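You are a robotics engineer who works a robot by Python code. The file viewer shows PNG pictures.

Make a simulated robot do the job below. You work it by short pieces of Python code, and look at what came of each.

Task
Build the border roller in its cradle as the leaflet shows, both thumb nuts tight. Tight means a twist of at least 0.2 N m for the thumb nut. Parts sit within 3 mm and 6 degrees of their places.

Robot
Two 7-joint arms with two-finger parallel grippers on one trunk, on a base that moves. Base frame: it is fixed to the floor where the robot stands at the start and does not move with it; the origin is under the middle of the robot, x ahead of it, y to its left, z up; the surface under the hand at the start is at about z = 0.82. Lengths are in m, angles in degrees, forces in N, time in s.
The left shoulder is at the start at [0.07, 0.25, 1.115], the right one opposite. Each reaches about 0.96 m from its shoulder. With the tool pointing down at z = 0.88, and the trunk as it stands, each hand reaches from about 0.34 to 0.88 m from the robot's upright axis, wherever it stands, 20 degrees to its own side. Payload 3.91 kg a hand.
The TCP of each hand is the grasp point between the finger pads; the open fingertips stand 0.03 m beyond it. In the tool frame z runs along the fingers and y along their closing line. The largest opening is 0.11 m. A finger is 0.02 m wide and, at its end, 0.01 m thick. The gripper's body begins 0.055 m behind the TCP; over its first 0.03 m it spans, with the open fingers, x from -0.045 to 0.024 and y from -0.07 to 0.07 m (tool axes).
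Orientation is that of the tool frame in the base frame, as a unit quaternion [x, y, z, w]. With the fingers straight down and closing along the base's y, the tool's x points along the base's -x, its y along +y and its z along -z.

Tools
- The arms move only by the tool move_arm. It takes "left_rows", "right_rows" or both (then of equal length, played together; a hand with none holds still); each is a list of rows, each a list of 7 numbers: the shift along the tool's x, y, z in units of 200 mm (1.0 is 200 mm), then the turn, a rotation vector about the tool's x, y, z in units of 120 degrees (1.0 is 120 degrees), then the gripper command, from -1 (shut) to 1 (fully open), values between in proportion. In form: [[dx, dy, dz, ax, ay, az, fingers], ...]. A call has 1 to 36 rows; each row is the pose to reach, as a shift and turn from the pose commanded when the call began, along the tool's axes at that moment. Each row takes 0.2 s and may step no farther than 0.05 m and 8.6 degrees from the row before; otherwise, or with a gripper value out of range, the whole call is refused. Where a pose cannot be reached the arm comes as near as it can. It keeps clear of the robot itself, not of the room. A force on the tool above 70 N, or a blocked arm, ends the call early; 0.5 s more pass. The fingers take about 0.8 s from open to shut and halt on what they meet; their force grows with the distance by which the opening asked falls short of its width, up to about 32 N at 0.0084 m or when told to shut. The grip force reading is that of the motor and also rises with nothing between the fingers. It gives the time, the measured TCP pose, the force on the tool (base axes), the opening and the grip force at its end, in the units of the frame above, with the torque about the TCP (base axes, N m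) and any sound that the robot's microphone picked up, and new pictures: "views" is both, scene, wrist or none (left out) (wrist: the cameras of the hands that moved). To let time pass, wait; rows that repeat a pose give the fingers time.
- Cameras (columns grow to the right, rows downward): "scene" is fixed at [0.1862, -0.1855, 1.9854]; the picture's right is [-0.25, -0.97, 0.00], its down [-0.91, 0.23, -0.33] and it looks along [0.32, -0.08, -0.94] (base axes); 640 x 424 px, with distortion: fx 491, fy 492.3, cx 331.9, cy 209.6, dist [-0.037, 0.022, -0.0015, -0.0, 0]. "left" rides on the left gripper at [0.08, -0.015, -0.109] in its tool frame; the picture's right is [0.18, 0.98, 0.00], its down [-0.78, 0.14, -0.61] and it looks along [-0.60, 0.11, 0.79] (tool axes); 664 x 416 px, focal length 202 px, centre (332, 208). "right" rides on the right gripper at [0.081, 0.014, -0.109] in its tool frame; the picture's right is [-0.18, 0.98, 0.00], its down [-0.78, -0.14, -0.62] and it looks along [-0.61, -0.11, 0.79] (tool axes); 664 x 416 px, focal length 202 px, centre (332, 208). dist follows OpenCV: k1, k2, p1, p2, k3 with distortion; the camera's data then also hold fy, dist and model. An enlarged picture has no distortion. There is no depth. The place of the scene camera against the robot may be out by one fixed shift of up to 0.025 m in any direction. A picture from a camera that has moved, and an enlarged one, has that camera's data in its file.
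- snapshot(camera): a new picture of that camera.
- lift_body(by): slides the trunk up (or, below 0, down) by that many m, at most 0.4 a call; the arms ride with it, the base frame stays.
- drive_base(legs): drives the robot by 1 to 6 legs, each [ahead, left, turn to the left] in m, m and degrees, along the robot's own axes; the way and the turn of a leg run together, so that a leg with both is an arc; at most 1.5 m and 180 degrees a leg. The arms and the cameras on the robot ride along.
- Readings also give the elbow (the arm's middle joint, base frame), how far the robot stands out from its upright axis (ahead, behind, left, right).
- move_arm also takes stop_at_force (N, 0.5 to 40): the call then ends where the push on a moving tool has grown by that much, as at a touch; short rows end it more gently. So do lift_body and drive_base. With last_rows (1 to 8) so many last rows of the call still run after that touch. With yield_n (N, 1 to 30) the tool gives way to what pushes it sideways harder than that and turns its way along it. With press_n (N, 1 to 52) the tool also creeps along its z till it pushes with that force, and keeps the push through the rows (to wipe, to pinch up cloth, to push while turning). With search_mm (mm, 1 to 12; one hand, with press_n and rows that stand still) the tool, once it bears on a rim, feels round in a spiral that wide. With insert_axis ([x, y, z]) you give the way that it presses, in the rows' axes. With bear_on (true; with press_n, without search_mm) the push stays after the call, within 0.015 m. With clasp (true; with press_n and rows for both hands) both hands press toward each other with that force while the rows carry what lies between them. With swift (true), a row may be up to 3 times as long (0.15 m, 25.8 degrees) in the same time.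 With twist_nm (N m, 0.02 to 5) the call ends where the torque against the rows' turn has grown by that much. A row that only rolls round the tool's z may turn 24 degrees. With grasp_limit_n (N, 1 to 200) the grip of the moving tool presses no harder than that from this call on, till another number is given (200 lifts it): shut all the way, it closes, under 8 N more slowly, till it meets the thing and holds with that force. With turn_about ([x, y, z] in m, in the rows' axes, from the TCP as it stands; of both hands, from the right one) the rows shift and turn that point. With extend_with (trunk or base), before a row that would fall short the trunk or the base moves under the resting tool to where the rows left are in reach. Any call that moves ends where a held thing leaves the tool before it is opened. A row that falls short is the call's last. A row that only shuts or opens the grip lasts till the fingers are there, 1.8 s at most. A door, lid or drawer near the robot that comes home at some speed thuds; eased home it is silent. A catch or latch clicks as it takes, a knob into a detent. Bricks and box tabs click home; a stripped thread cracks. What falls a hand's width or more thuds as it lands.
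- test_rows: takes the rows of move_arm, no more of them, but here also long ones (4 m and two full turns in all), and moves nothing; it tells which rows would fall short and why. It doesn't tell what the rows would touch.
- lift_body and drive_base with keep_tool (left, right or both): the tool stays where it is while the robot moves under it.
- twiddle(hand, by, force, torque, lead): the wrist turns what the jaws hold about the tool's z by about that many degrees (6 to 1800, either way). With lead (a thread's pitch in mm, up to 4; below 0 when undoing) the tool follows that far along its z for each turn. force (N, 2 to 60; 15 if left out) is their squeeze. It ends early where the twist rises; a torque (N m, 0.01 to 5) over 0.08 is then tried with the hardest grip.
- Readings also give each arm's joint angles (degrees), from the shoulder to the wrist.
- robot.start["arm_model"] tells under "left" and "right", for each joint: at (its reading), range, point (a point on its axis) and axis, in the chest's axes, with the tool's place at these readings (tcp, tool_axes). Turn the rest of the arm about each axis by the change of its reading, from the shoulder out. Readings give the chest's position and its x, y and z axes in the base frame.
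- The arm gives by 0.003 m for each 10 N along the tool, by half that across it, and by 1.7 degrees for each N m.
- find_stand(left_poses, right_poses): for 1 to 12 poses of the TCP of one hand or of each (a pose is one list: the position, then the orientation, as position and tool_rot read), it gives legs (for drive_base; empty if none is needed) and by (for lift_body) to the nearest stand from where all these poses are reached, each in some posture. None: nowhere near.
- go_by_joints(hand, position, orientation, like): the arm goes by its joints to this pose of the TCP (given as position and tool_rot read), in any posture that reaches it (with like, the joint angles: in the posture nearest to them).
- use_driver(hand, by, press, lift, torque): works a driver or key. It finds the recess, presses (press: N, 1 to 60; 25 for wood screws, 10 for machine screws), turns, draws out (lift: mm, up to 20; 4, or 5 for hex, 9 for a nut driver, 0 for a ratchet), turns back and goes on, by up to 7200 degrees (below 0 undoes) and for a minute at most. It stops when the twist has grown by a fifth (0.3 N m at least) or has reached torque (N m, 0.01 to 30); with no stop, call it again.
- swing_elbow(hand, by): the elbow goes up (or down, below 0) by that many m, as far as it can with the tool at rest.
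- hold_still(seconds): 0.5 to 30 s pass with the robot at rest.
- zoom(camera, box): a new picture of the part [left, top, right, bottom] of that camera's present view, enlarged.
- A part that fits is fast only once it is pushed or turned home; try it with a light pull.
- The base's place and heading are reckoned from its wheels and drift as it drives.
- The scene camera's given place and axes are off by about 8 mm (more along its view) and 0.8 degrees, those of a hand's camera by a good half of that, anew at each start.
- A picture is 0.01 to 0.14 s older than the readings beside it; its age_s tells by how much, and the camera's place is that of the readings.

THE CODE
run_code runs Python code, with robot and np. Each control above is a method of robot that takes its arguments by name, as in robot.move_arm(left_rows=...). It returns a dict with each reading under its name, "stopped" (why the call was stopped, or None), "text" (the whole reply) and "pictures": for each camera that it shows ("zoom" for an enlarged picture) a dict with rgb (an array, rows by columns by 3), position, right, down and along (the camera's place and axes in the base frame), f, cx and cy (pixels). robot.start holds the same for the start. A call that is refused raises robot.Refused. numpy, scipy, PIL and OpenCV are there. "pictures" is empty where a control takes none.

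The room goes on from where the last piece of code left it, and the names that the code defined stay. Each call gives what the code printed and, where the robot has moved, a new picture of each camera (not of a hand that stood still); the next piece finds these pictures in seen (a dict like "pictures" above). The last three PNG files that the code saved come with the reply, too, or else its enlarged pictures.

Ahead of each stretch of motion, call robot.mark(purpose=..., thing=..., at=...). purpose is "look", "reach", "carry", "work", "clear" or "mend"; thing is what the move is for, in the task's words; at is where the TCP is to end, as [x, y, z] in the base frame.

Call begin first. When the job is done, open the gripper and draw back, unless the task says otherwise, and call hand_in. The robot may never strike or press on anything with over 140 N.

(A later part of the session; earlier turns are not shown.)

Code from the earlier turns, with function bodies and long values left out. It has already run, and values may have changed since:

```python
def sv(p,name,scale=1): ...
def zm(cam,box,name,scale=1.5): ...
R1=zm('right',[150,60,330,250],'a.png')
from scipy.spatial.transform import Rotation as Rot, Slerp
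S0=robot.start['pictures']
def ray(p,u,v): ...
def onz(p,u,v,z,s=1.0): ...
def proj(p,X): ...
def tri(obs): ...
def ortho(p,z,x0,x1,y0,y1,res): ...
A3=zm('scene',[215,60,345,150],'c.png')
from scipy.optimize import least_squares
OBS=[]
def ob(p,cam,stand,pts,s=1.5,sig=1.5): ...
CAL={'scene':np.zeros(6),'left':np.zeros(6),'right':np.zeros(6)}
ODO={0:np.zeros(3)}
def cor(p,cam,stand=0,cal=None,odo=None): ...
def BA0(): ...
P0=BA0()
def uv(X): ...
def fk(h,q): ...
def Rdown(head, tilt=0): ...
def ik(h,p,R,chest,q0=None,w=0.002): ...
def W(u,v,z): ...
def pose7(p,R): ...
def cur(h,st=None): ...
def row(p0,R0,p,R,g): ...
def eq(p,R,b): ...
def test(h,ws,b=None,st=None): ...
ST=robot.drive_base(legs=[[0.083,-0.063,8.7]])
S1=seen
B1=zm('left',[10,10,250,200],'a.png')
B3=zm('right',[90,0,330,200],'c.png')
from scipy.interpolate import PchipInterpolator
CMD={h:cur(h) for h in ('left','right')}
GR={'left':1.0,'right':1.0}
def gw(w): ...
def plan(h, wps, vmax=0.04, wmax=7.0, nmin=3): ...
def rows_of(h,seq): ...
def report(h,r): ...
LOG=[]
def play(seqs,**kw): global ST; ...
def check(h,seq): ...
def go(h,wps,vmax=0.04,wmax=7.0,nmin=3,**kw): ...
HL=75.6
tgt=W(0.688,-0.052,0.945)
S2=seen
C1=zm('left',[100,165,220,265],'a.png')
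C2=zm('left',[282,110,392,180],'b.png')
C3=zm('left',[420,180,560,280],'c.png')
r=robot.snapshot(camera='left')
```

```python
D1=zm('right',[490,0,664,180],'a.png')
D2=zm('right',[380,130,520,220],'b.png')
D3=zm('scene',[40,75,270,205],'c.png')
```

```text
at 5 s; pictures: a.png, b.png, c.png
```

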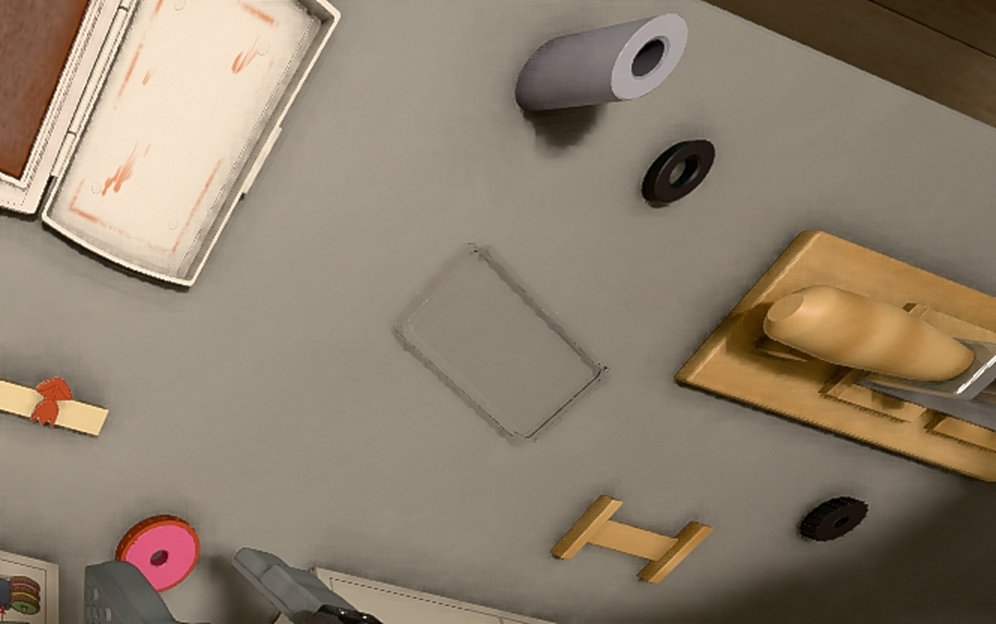

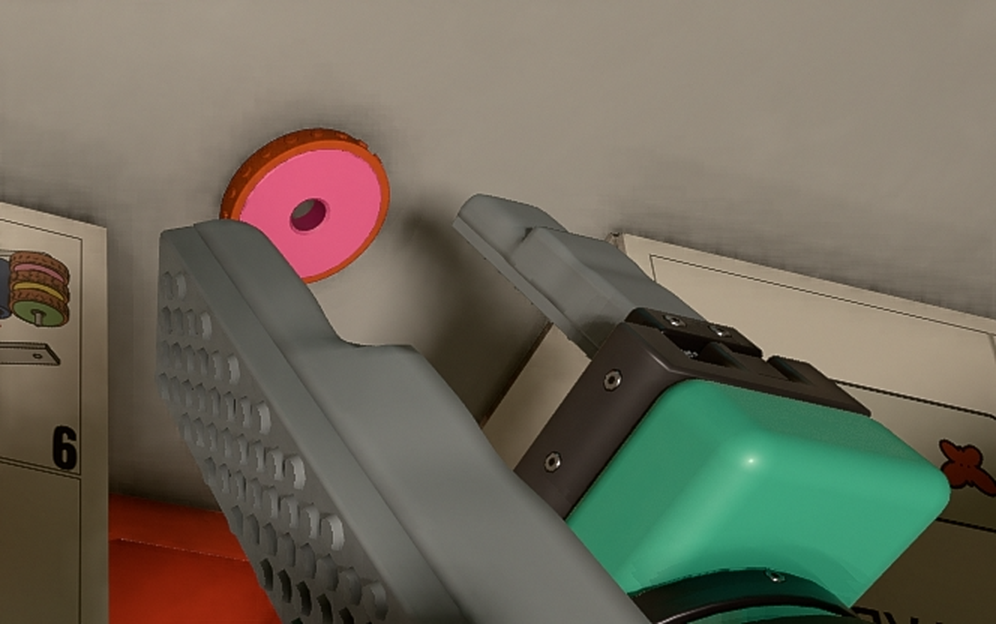

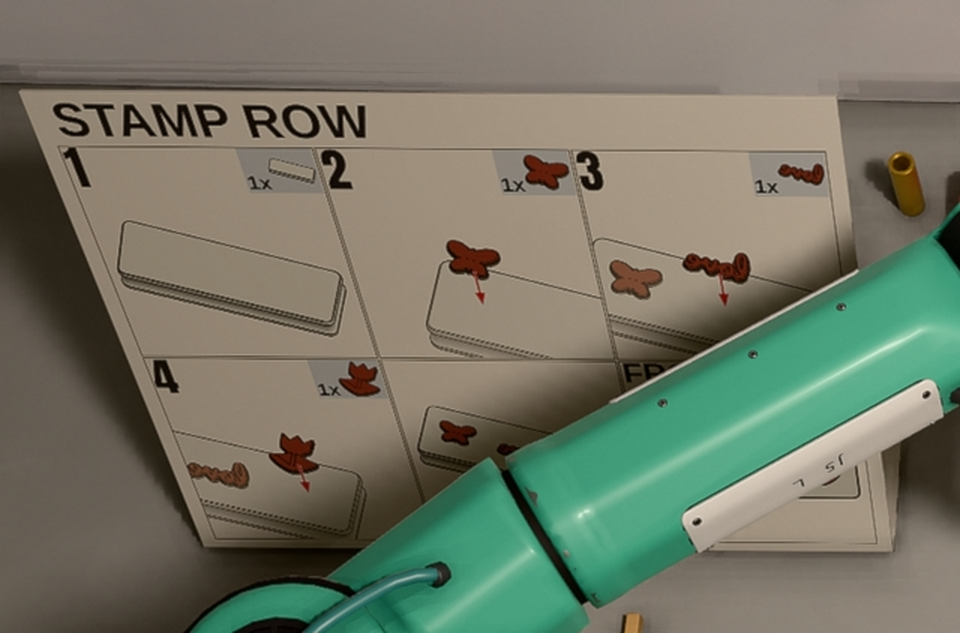

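```python
OBS=[(o[0],o[1],o[2],o[3],o[4]+1/6,o[5]+1/6,o[6]) for o in OBS]
def ob(p,cam,stand,pts,s=1.5,sig=1.2):
    for n,(u,v) in pts.items(): OBS.append((p,cam,stand,n,u/s,v/s,sig))
def onz(p,u,v,z,s=1.0):
    o,d=ray(p,u/s,v/s); return o+d*(z-o[2])/d[2]
ob(B1,'left',1,dict(pink=(596,113),lR_BL=(465,77),lL_BR=(830,229)))
ob(C2,'left',1,dict(pink=(504,330)))
ob(C1,'left',1,dict(brass=(321,311),lL_base=(742,197)))
ob(A3,'scene',0,dict(brass=(311,298),lL_base=(328,489),lL_TR=(202,186)))
ob(C3,'left',1,dict(roll=(685,373),sp1=(280,464)))
ob(D1,'right',1,dict(roll=(650,57),sp1=(684,172),cNH=(812,231),cFH=(677,379),hend=(785,308),nutL=(841,521)))
ob(D2,'right',1,dict(pink=(309,215),lR_BL=(106,228),lL_BR=(620,234)))
ob(B3,'right',1,dict(yellow=(315,518),pl_m=(332,388),pl_r=(261,357),pl_l=(401,417),green=(233,55)))
ob(R1,'right',0,dict(green=(336,272)))
ob(S1['left'],'left',1,dict(lL_TR=(133,238),p1=(485.5,108.5),nutL=(418,128.5)),s=1,sig=1.0)
PRI={}   # name -> (xyz, sigma xyz)
DP={}
def pkey(p): return tuple(np.round(p['position'],4))
def cor(p,cam,stand=1,cal=None,odo=None,dp=None):
    cal=CAL if cal is None else cal; odo=ODO[0] if odo is None else odo; dp=DP if dp is None else dp
    if '_R' not in p:
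        R=np.stack([p['right'],p['down'],p['along']],1); a,_,b=np.linalg.svd(R); p['_R']=a@b; p['_k']=pkey(p)
    R=p['_R']; c=cal[cam]; q=dict(p)
    pos=np.array(p['position'])+R@c[:3]; R=R@Rot.from_rotvec(c[3:]).as_matrix()
    if cam!='scene':
        d=dp.get(p['_k'])
        if d is not None: pos=pos+d[:3]; R=Rot.from_rotvec(d[3:]).as_matrix()@R
        if stand==0:
            Rz=Rot.from_rotvec([0,0,odo[2]]).as_matrix(); pos=Rz@pos+[odo[0],odo[1],0]; R=Rz@R
    q['position']=pos;q['right']=R[:,0];q['down']=R[:,1];q['along']=R[:,2]
    return q
PT=dict(P0); PSIG=(0.001,0.002)
def BA(show=(),verbose=False):
    cnt={}
    for o in OBS: cnt.setdefault(o[3],set()).add(pkey(o[0]))
    names=sorted(n for n in cnt if len(cnt[n])>1 or n in PRI)
    O=[o for o in OBS if o[3] in names]
    keys=sorted({pkey(o[0]) for o in O if o[1]!='scene'})
    X0=np.array([PT[n] if n in PT else (PRI[n][0] if n in PRI else tri([(cor(o[0],o[1],o[2]),o[4],o[5],1) for o in O if o[3]==n])[0]) for n in names])
    G={}
    for o in O: G.setdefault(id(o[0]),[]).append(o)
    nk=len(keys)
    def un(x): return {'scene':x[:6],'left':x[6:12],'right':x[12:18]},x[18:21],dict(zip(keys,x[21:21+6*nk].reshape(-1,6))),x[21+6*nk:].reshape(-1,3)
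    def f(x):
        cal,odo,dp,X=un(x); r=[]
        for g in G.values():
            q=cor(g[0][0],g[0][1],g[0][2],cal,odo,dp)
            r.append(((proj(q,X[[names.index(o[3]) for o in g]])-np.array([[o[4],o[5]] for o in g]))/np.array([[o[6]] for o in g])).ravel())
        r+=[x[:3]/0.015,x[3:6]/0.01,x[6:9]/0.003,x[9:12]/0.005,x[12:15]/0.003,x[15:18]/0.005,odo/[0.004,0.004,0.006],(x[21:21+6*nk].reshape(-1,6)/np.repeat(PSIG,3)).ravel()]
        for n,(p,sg) in PRI.items():
            if n in names: r.append((X[names.index(n)]-p)/sg)
        return np.concatenate(r)
    x0=np.r_[CAL['scene'],CAL['left'],CAL['right'],ODO[0],np.array([DP.get(k,np.zeros(6)) for k in keys]).ravel(),X0.ravel()]
    s=least_squares(f,x0,x_scale=0.001,loss='soft_l1',f_scale=2.0,max_nfev=15)
    cal,odo,dp,X=un(s.x); CAL.update(cal); ODO[0]=odo; DP.update(dp); PT.update(dict(zip(names,X)))
    C=np.linalg.inv(s.jac.T@s.jac); sd=np.sqrt(np.diag(C))
    print('cost',round(s.cost,1),'n',len(O),'odo',odo)
    for i,c in enumerate(('scene','left','right')): print(' ',c,np.round(CAL[c]*1000,1),'sd',np.round(sd[6*i:6*i+6]*1000,1))
    i=0
    for g in G.values():
        for o in g:
            e=s.fun[i:i+2]; i+=2
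            if np.abs(e).max()>2.5: print('  outlier',o[1],o[2],o[3],np.round(e*o[6],1))
    for n in (names if verbose else show): print(' ',n,uv(PT[n]),'sd',np.round(sd[21+6*nk+3*names.index(n):][:3]*1000,1))
BA(verbose=True)
print('sp2',uv(onz(cor(C1,'left'),525,360,PT['sp1'][2],1.5)))
c2=cor(C2,'left'); z=PT['pink'][2]
for a,b in [((306,330),(703,330)),((453,330),(555,330)),((461,326),(547,326))]: print(np.linalg.norm(onz(c2,*a,z,1.5)-onz(c2,*b,z,1.5)))
```

```text
cost 16.8 n 71 odo [0.0014 0.0004 0.0001]
  scene [ 5.8  2.6  6.9  1.6  0.7 -8.5] sd [5.7 6.9 5.6 5.3 4.6 3.6]
  left [ 0.5 -0.9 -0.5 -0.8 -3.8 -3.2] sd [1.9 2.1 2.1 3.8 4.  3.4]
  right [ 0.6 -2.4 -2.2  3.8  1.   0.9] sd [2.3 2.4 2.5 4.1 3.5 3.6]
  brass [0.9157 0.0601 0.8696] sd [2.5 1.9 3.6]
  cFH [0.5245 0.1903 0.8186] sd [2.3 2.3 3.9]
  cFP [0.5258 0.4274 0.8283] sd [3.9 5.1 9. ]
  cNH [0.4531 0.1899 0.821 ] sd [2.5 2.4 3.8]
  cNP [0.4564 0.4313 0.8217] sd [3.2 4.6 7.1]
  green [ 0.574  -0.6161  0.8252] sd [3.4 5.8 7.4]
  hend [0.4881 0.1689 0.8579] sd [2.4 2.3 3.6]
  lL_BR [0.6723 0.0577 0.822 ] sd [1.8 1.8 3.7]
  lL_TR [0.822 0.057 1.083] sd [2.3 2.  3.3]
  lL_base [0.8623 0.0568 0.8222] sd [2.3 2.  4.1]
  lR_BL [ 0.7091 -0.1106  0.8211] sd [1.9 1.9 3.9]
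  lR_TL [ 0.86   -0.1149  1.0823] sd [2.3 2.2 3.5]
  nutL [0.5689 0.3608 0.8262] sd [2.3 3.1 4.4]
  nutR [ 0.5143 -0.5174  0.8305] sd [ 4.6  9.7 20.5]
  p1 [0.4908 0.3893 0.8988] sd [2.6 3.7 5. ]
  pink [ 0.6867 -0.0512  0.83  ] sd [1.8 1.8 3.7]
  pl_l [ 0.7452 -0.5747  0.8257] sd [4.  6.1 8.4]
  pl_m [ 0.7351 -0.614   0.8256] sd [3.8 6.3 8. ]
  pl_r [ 0.7251 -0.653   0.8249] sd [3.7 6.5 7.6]
  roll [0.4323 0.013  0.8683] sd [2.6 2.  3.2]
  sp1 [0.4486 0.1014 0.8239] sd [2.5 2.1 3.5]
  yellow [ 0.8341 -0.6477  0.8322] sd [4.4 6.9 8. ]
sp2 [0.9249 0.1168 0.8239]
0.050312438761694604
0.012926673634253299
0.010883654368642085
at 5 s; pictures: none, as the robot has not moved
```

```python
CMD['left']=((CMD['left'][0]*0.4+cur('left')[0]*0.6),CMD['left'][1])
tgt=W(0.6867,-0.0512,0.860)
robot.mark(purpose='reach',thing='pink wheel',at=list(W(0.6867,-0.0512,0.85)))
go('left',[(tgt,Rdown(HL),gw(0.072))],vmax=0.03)
E1=zm('left',[250,130,430,250],'a.png')
E2=zm('left',[20,190,200,320],'b.png')
E3=zm('right',[380,130,520,220],'c.png')
```

```text
left t 6.9 stop None | uvz [ 0.685 -0.052  0.861] res mm [-1.7 -0.8  1. ] deg [ 0.12 -0.34  0.02] F uvz [-0.3 -0.7 -0.5] M [0.0, 0.04, -0.02] w 0.0728 gf 0.2 q [88.5, -17.0, -98.4, 63.4, -88.2, 82.1, -32.7]
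    ["left joints allow a turn about the tool's z of: [130.0, -200.0]"]
at 7 s; pictures: scene, left, a.png, b.png, c.png
```

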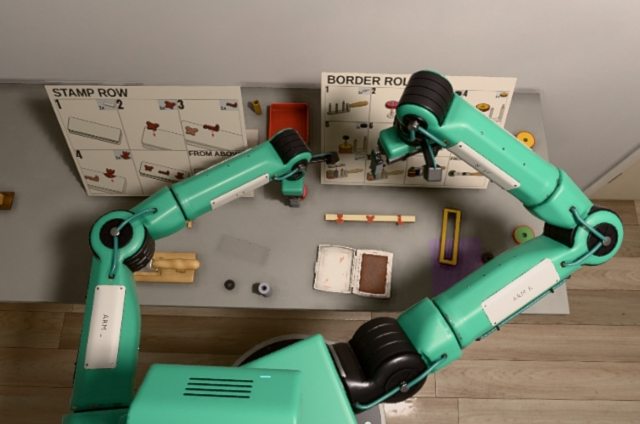

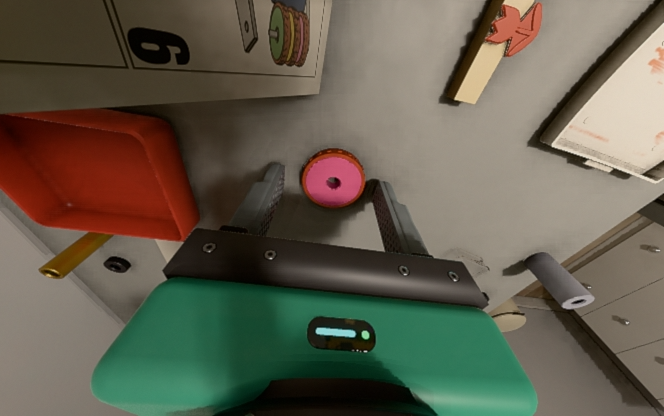

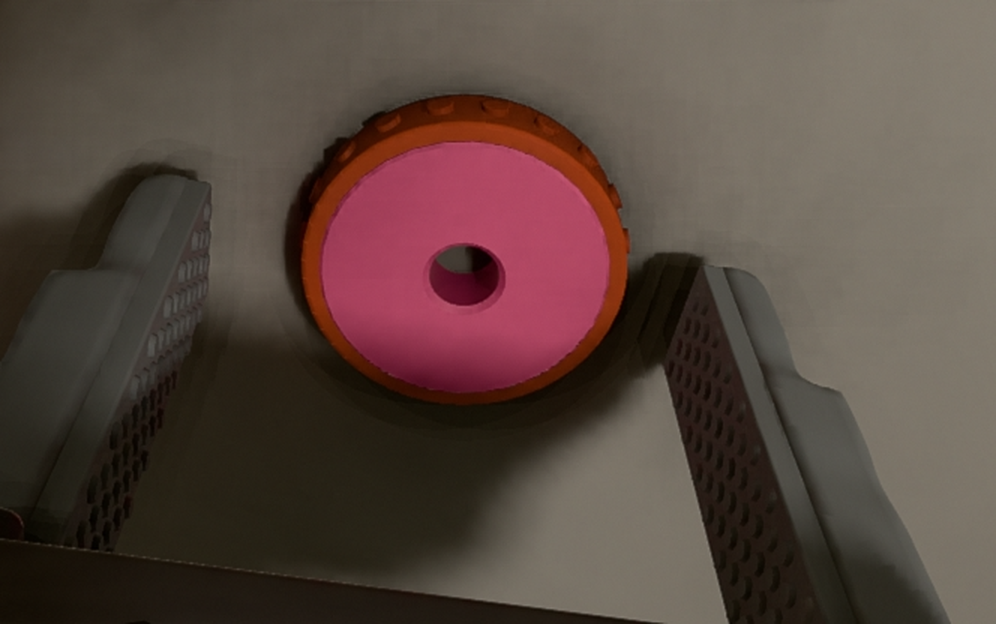

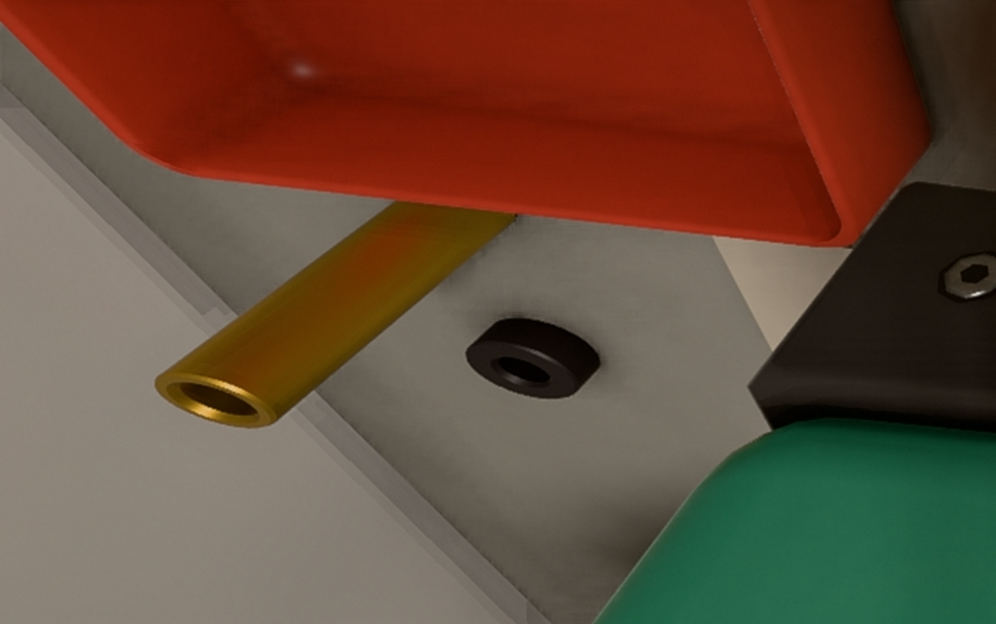

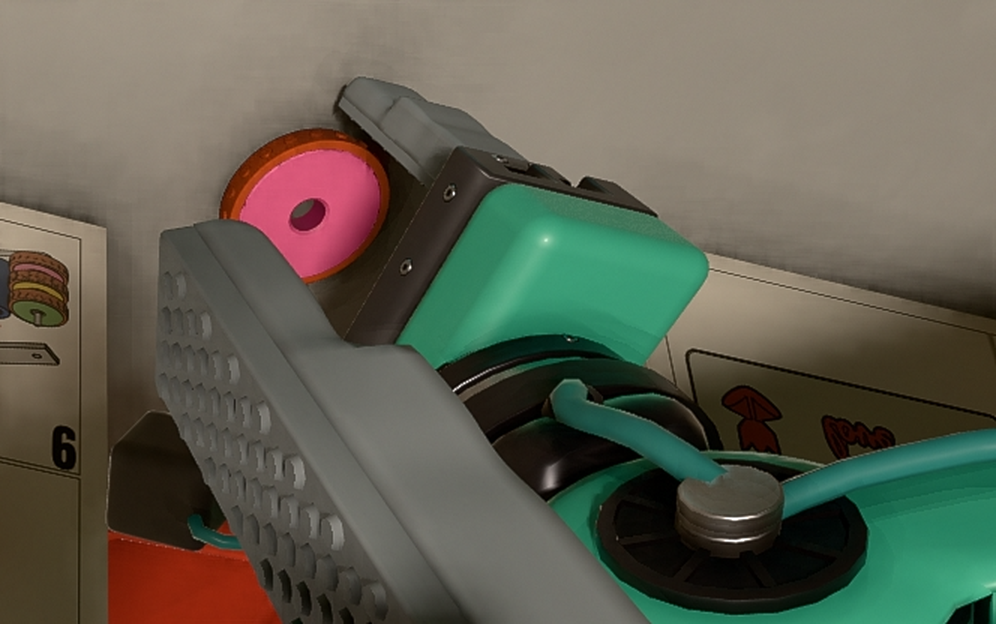

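```python
ob(E1,'left',1,dict(pink=(464,279)))
ob(E2,'left',1,dict(brass=(217,398),sp2=(520,371)))
ob(C1,'left',1,dict(sp2=(525,360)))
BA(show=['pink','brass','sp2','sp1'])
def toolcam(p,h,st,cal=True):
    # camera of picture p in the tool frame
    P,R=cur(h,st); q=cor(p,h,1,dp={}) if cal else dict(p)
    q['position']=R.T@(q['position']-P)
    for k in ('right','down','along'): q[k]=R.T@q[k]
    q.pop('_R',None); return q
for cal in (False,True):
    e=toolcam(E1,'left',ST,cal); print(e['position'],e['right'],e['along'])
    for (u,v),y in [((210,183),-0.0364),((705,265),0.0364)]:
        o,d=ray(e,u/1.5,v/1.5); print(' tip',o+d*(y-o[1])/d[1], 'at z=.03',o+d*(0.03-o[2])/d[2])
    for z in (0.03,0.032):
        print(' wheel',onz(e,464,279,z,1.5),np.linalg.norm(onz(e,302,270,z,1.5)-onz(e,626,280,z,1.5)))
print(DP[pkey(E1)],DP[pkey(C2)])
```

```text
cost 10.5 n 75 odo [ 0.0018 -0.0006  0.0009]
  scene [ 3.2  0.1 13.8 -0.5  1.2 -9.9] sd [5.6 6.7 5.1 5.1 4.5 3.6]
  left [ 0.6 -0.2 -0.9  1.  -2.  -2.2] sd [1.7 2.1 2.  3.7 3.8 3.3]
  right [ 2.5 -1.7 -1.1  6.   4.   1.3] sd [2.3 2.3 2.4 4.2 3.6 3.6]
  pink [ 0.6848 -0.0505  0.8329] sd [1.6 1.5 3.3]
  brass [0.9137 0.0612 0.8694] sd [2.  1.7 3.1]
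  sp2 [0.919  0.1134 0.8275] sd [3.1 2.4 3.8]
  sp1 [0.4485 0.1012 0.8274] sd [2.3 2.  3.1]
[ 0.0797 -0.0157 -0.1102] [ 0.1768  0.9842 -0.0023] [-0.6046  0.1104  0.7889]
 tip [ 0.0135 -0.0364  0.0163] at z=.03 [ 0.0063 -0.0386  0.03  ]
 tip [0.0062 0.0364 0.0294] at z=.03 [0.0058 0.0366 0.03  ]
 wheel [-0.0031  0.0006  0.03  ] 0.05011905123633877
 wheel [-0.0043  0.0009  0.032 ] 0.05083401928856855
[ 0.0805 -0.0153 -0.1108] [0.1773 0.9842 0.0006] [-0.6041  0.1083  0.7895]
 tip [ 0.014  -0.0364  0.0163] at z=.03 [ 0.0069 -0.0387  0.03  ]
 tip [0.0072 0.0364 0.0287] at z=.03 [0.0065 0.0369 0.03  ]
 wheel [-0.0025  0.0008  0.03  ] 0.05031042311945389
 wheel [-0.0037  0.001   0.032 ] 0.05102487696619446
[ 0.0002  0.0002 -0.0003 -0.0001  0.      0.0005] [-0.0002 -0.0005  0.0003 -0.0004 -0.0004 -0.0006]
at 7 s; pictures: none, as the robot has not moved
```

```python
def line(h,p,g=None,step=0.003,R=None):
    p0,R0=CMD[h]; n=max(1,int(np.ceil(np.linalg.norm(p-p0)/step))); g=GR[h] if g is None else g
    return [(p0+(p-p0)*(i+1)/n,R0 if R is None else R,g) for i in range(n)]
p0,R0=CMD['left']
seq=[(W(0.6862,-0.0495,0.857),R0,GR['left'])]+[(W(0.6862,-0.0490,z),R0,GR['left']) for z in np.arange(0.855,0.843,-0.0012)]
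r=play({'left':seq},stop_at_force=3)
```

```text
left t 9.2 stop stopped in row 9 (left hand): the force on the tool changed by as much as was asked; the commanded pose now lies on the row's line, as far along as the tool got | uvz [ 0.6846 -0.0486  0.8501] res mm [0. 0. 0.] deg [ 0.05 -0.25  0.11] F uvz [-0.4 -0.4  0.6] M [0.0, 0.05, 0.02] w 0.0728 gf 0.3 q [87.6, -16.7, -99.0, 63.5, -88.6, 81.3, -32.7]
    ["left joints allow a turn about the tool's z of: [130.0, -200.0]", "stopped in row 9 (left hand): the force on the tool changed by as much as was asked; the commanded pose now lies on the row's line, as far along as the tool got"]
at 9 s; pictures: scene, left
```

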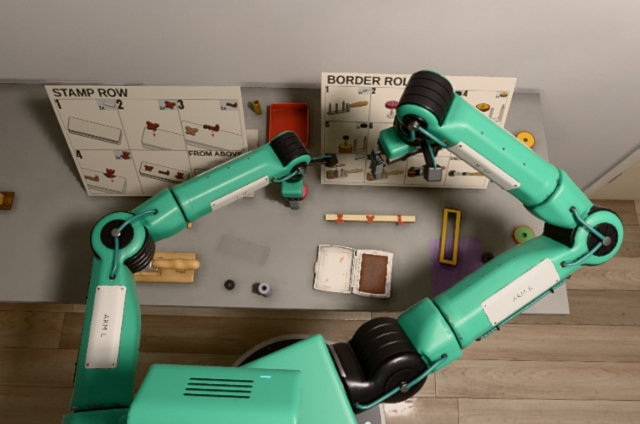

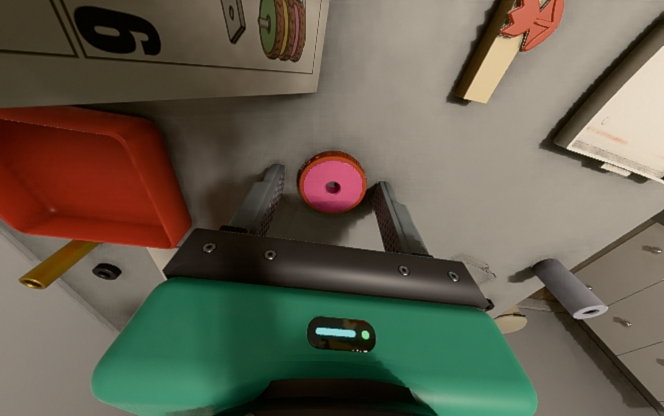

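```python
ZT=0.820
CMD['left']=(W(0.6855,-0.0488,0.8500),CMD['left'][1])
p=W(0.6855,-0.0488,0.8508); R=Rdown(HL)
r=play({'left':[(p,R,gw(0.055)),(p,R,gw(0.042)),(p,R,gw(0.042)),(p,R,gw(0.042))]})
F1=zm('left',[277,150,387,220],'a.png')
e=toolcam(F1,'left',ST)
```

```text
left t 10.4 stop None | uvz [ 0.6849 -0.047   0.8514] res mm [-0.6  1.8  0.6] deg [0.18 0.14 0.11] F uvz [-0.5 -1.  -0.5] M [0.02, -0.04, -0.02] w 0.0492 gf 31.7 q [87.7, -16.8, -99.0, 63.3, -88.4, 81.6, -32.9]
    ["left joints allow a turn about the tool's z of: [130.0, -200.0]"]
at 10 s; pictures: scene, left, a.png
```

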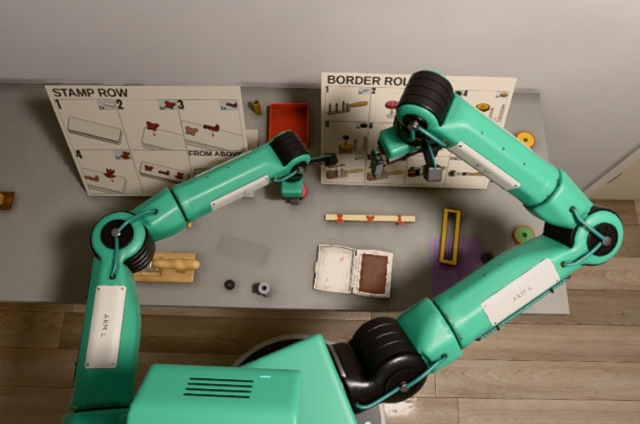

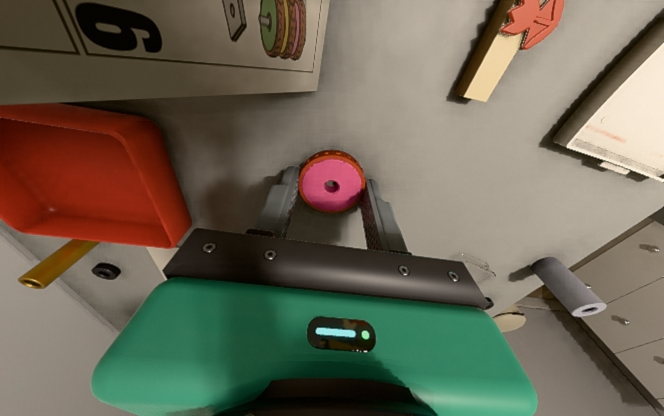

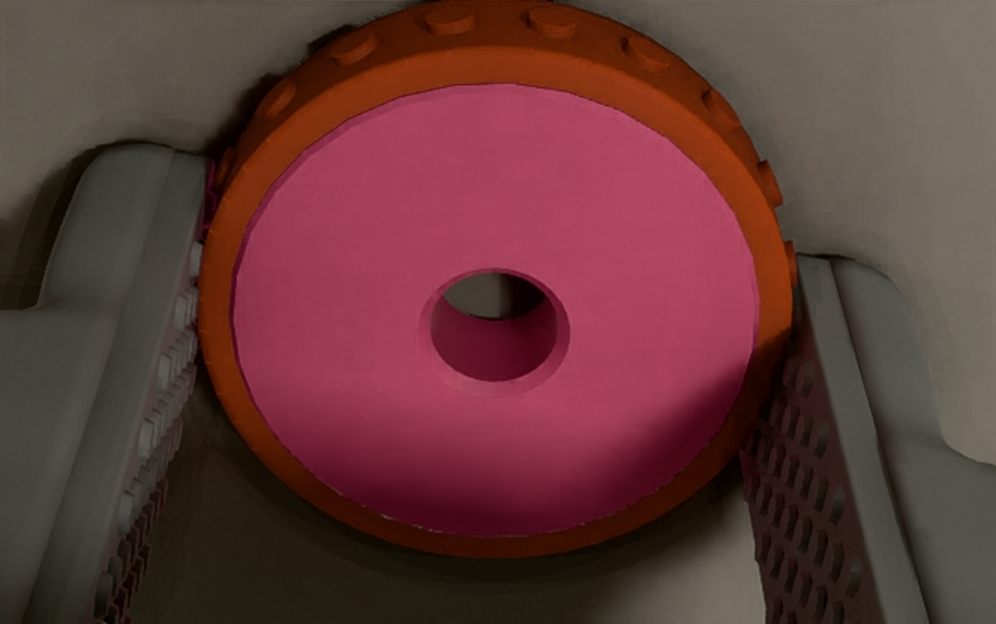

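```python
print('held wheel',onz(e,494,332,0.0195,1.5),np.linalg.norm(onz(e,198,320,0.0195,1.5)-onz(e,792,320,0.0195,1.5)))
tgt=W(0.491,0.400,0.995)
robot.mark(purpose='carry',thing='pink wheel',at=list(W(0.491,0.39,0.865)))
g=GR['left']
go('left',[(W(0.675,-0.045,0.91),R,g),(W(0.56,0.12,0.985),R,g),(tgt,R,g)])
G1=zm('left',[277,90,387,160],'a.png')
G2=zm('left',[277,150,387,220],'b.png')
G3=zm('left',[200,0,500,190],'c.png')
```

```text
held wheel [ 0.0034 -0.      0.0195] 0.050307175513542614
left t 12.1 stop stopped in row 7 (left hand): the held thing left the tool; the commanded pose is now the measured one | uvz [0.6087 0.0275 0.9666] res mm [0. 0. 0.] deg [ 0.26 -0.52  0.11] F uvz [-0.8 -0.  -0.6] M [0.03, -0.02, -0.04] w 0.042 gf 0.0 q [97.5, 0.1, -91.6, 90.3, -83.2, 88.3, -23.1]
    ["left joints allow a turn about the tool's z of: [140.0, -200.0]", 'stopped in row 7 (left hand): the held thing left the tool; the commanded pose is now the measured one']
at 12 s; pictures: scene, right, left, a.png, b.png, c.png
```

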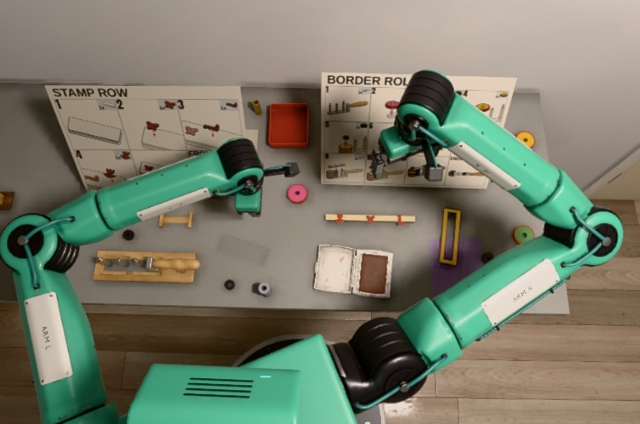

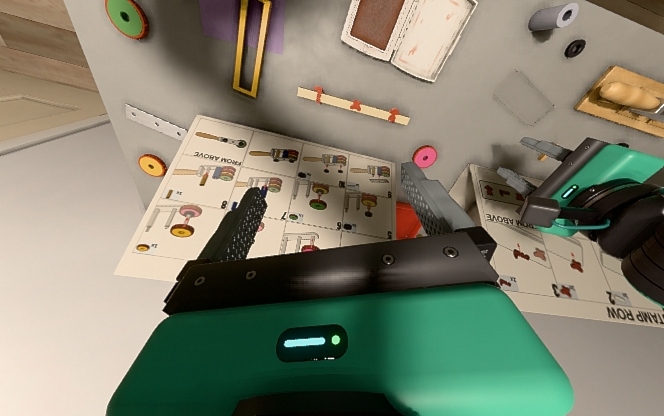

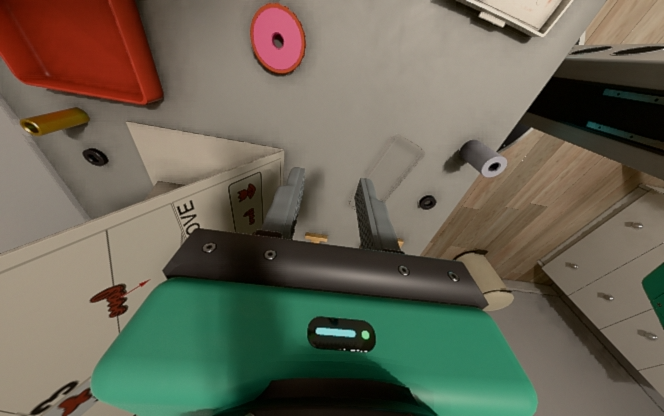

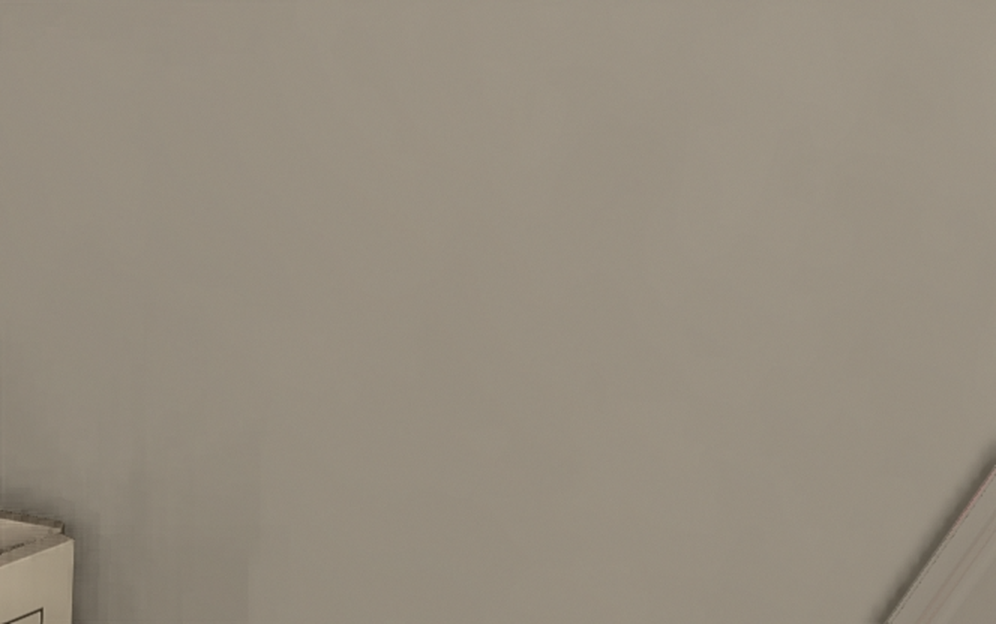

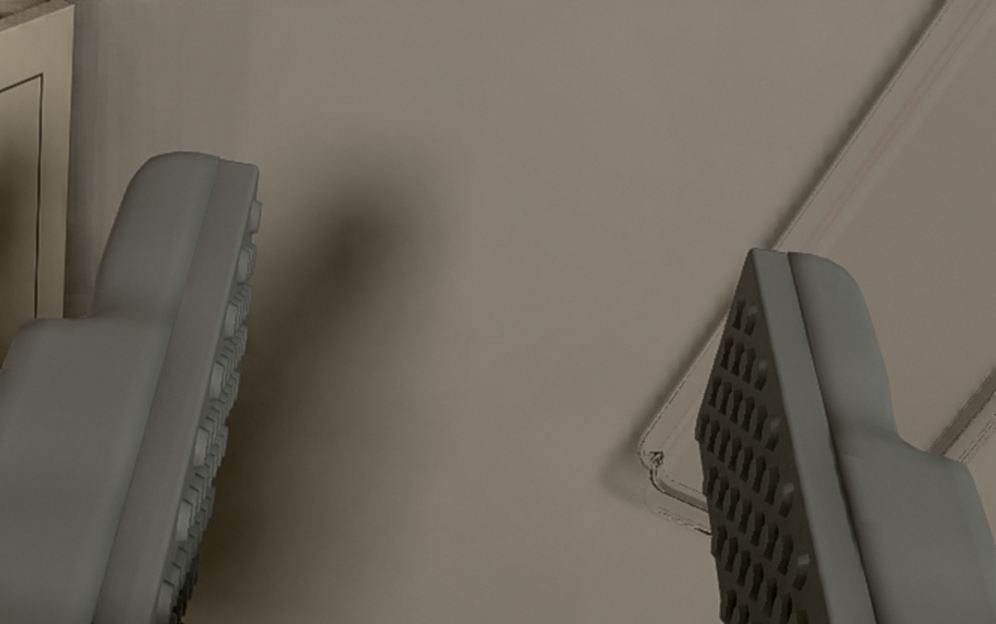

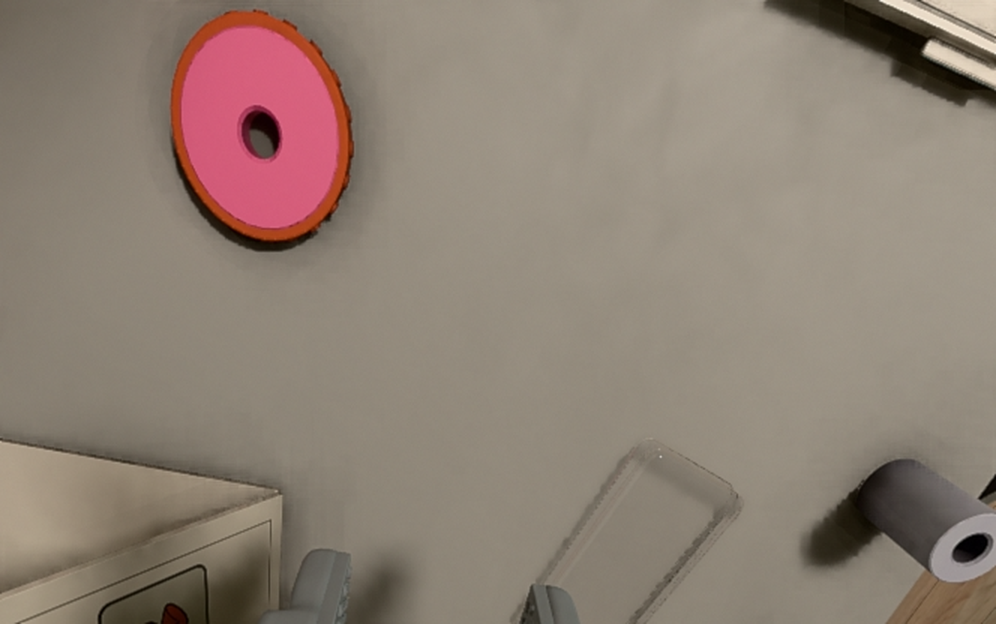

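```python
e=toolcam(G2,'left',ST); print(e['position'])
for z in (0.024,0.026,0.028,0.030):
    a,b,c=onz(e,258,165,z,1.5),onz(e,752,250,z,1.5),onz(e,697,432,z,1.5); print(z,a,b,c,'width',b[1]-a[1],'len',b[0]-c[0])
G4=zm('left',[240,150,420,260],'a.png')
G5=zm('left',[10,80,170,190],'b.png')
G6=zm('left',[400,130,540,220],'c.png')
```

```text
[ 0.0825 -0.0148 -0.1101]
0.024 [ 0.0123 -0.0224  0.024 ] [0.0118 0.0195 0.024 ] [-0.0074  0.0195  0.024 ] width 0.04195773725658306 len 0.01915107330387529
0.026 [ 0.0112 -0.0225  0.026 ] [0.0107 0.02   0.026 ] [-0.0087  0.02    0.026 ] width 0.04258365440298168 len 0.019436765191393632
0.028 [ 0.0102 -0.0227  0.028 ] [0.0096 0.0205 0.028 ] [-0.0101  0.0205  0.028 ] width 0.043209571549380286 len 0.019722457078911973
0.03 [ 0.0091 -0.0228  0.03  ] [0.0086 0.0211 0.03  ] [-0.0114  0.0211  0.03  ] width 0.0438354886957789 len 0.020008148966430342
at 12 s; pictures: a.png, b.png, c.png
```

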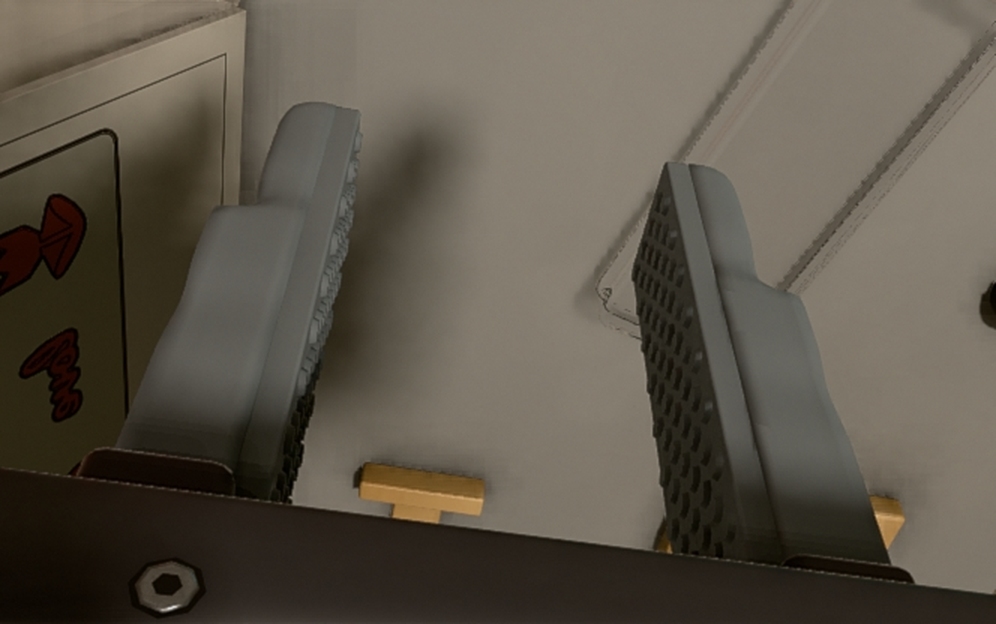

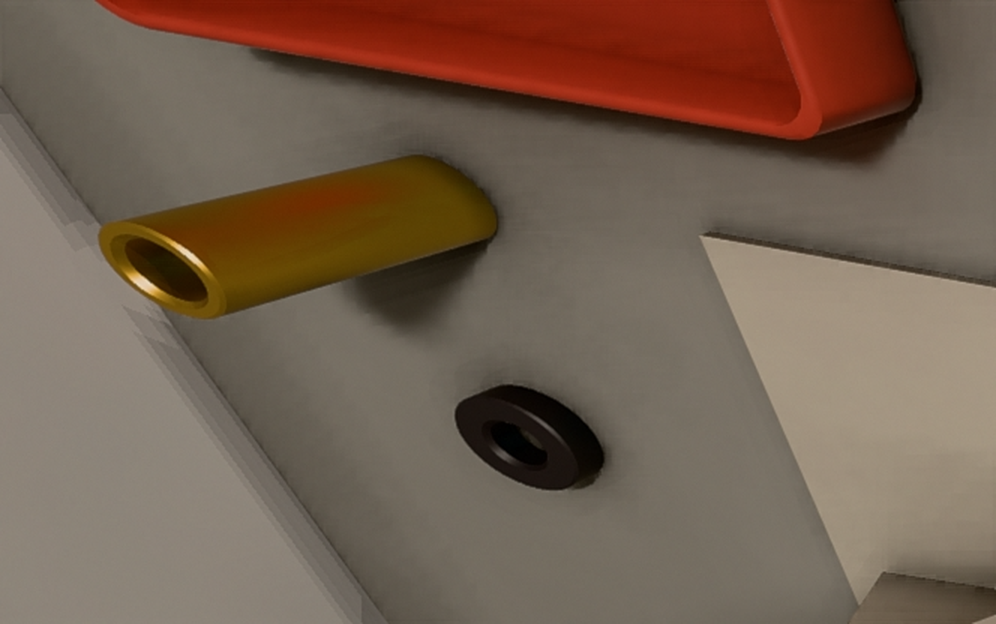

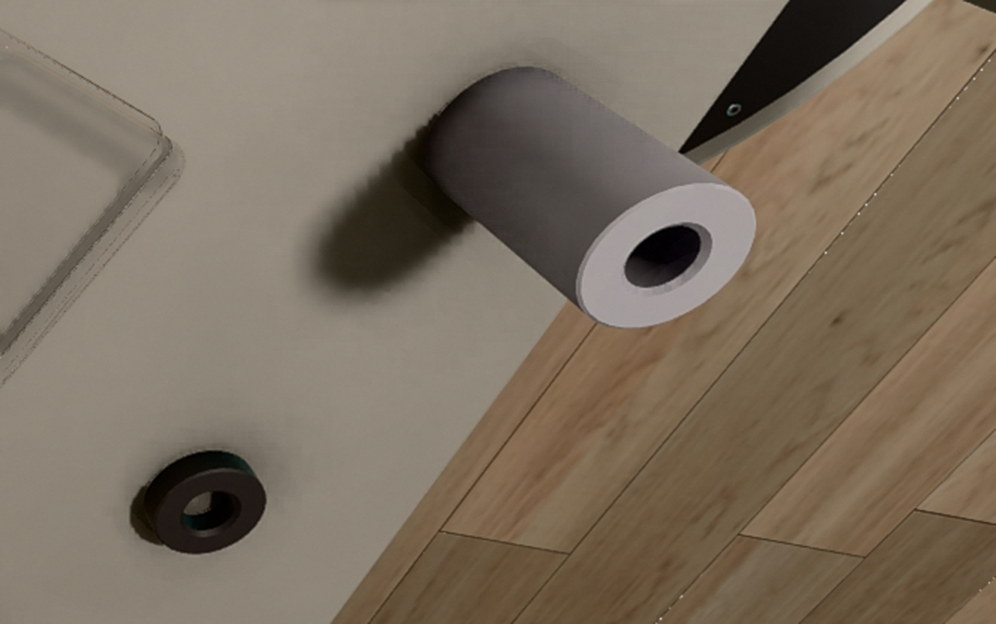

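```python
NOM={}
for h in ('left','right'):
    P,R=cur(h,robot.start); p=S0[h]
    NOM[h]={k:R.T@np.array(p[k]) for k in ('right','down','along')}; NOM[h]['position']=R.T@(p['position']-P)
    print(h,NOM[h])
H1=zm('right',[205,165,315,235],'a.png')
H2=zm('right',[365,145,475,215],'b.png')
H3=zm('left',[223,5,333,75],'c.png')
```

```text
left {'right': array([0.1773, 0.9842, 0.0023]), 'down': array([-0.7756,  0.1412, -0.6152]), 'along': array([-0.6058,  0.1073,  0.7883]), 'position': array([ 0.0783, -0.0151, -0.1112])}
right {'right': array([-0.1787,  0.9839, -0.0021]), 'down': array([-0.7759, -0.1422, -0.6147]), 'along': array([-0.6051, -0.1082,  0.7888]), 'position': array([ 0.079 ,  0.0153, -0.108 ])}
at 12 s; pictures: a.png, b.png, c.png
```

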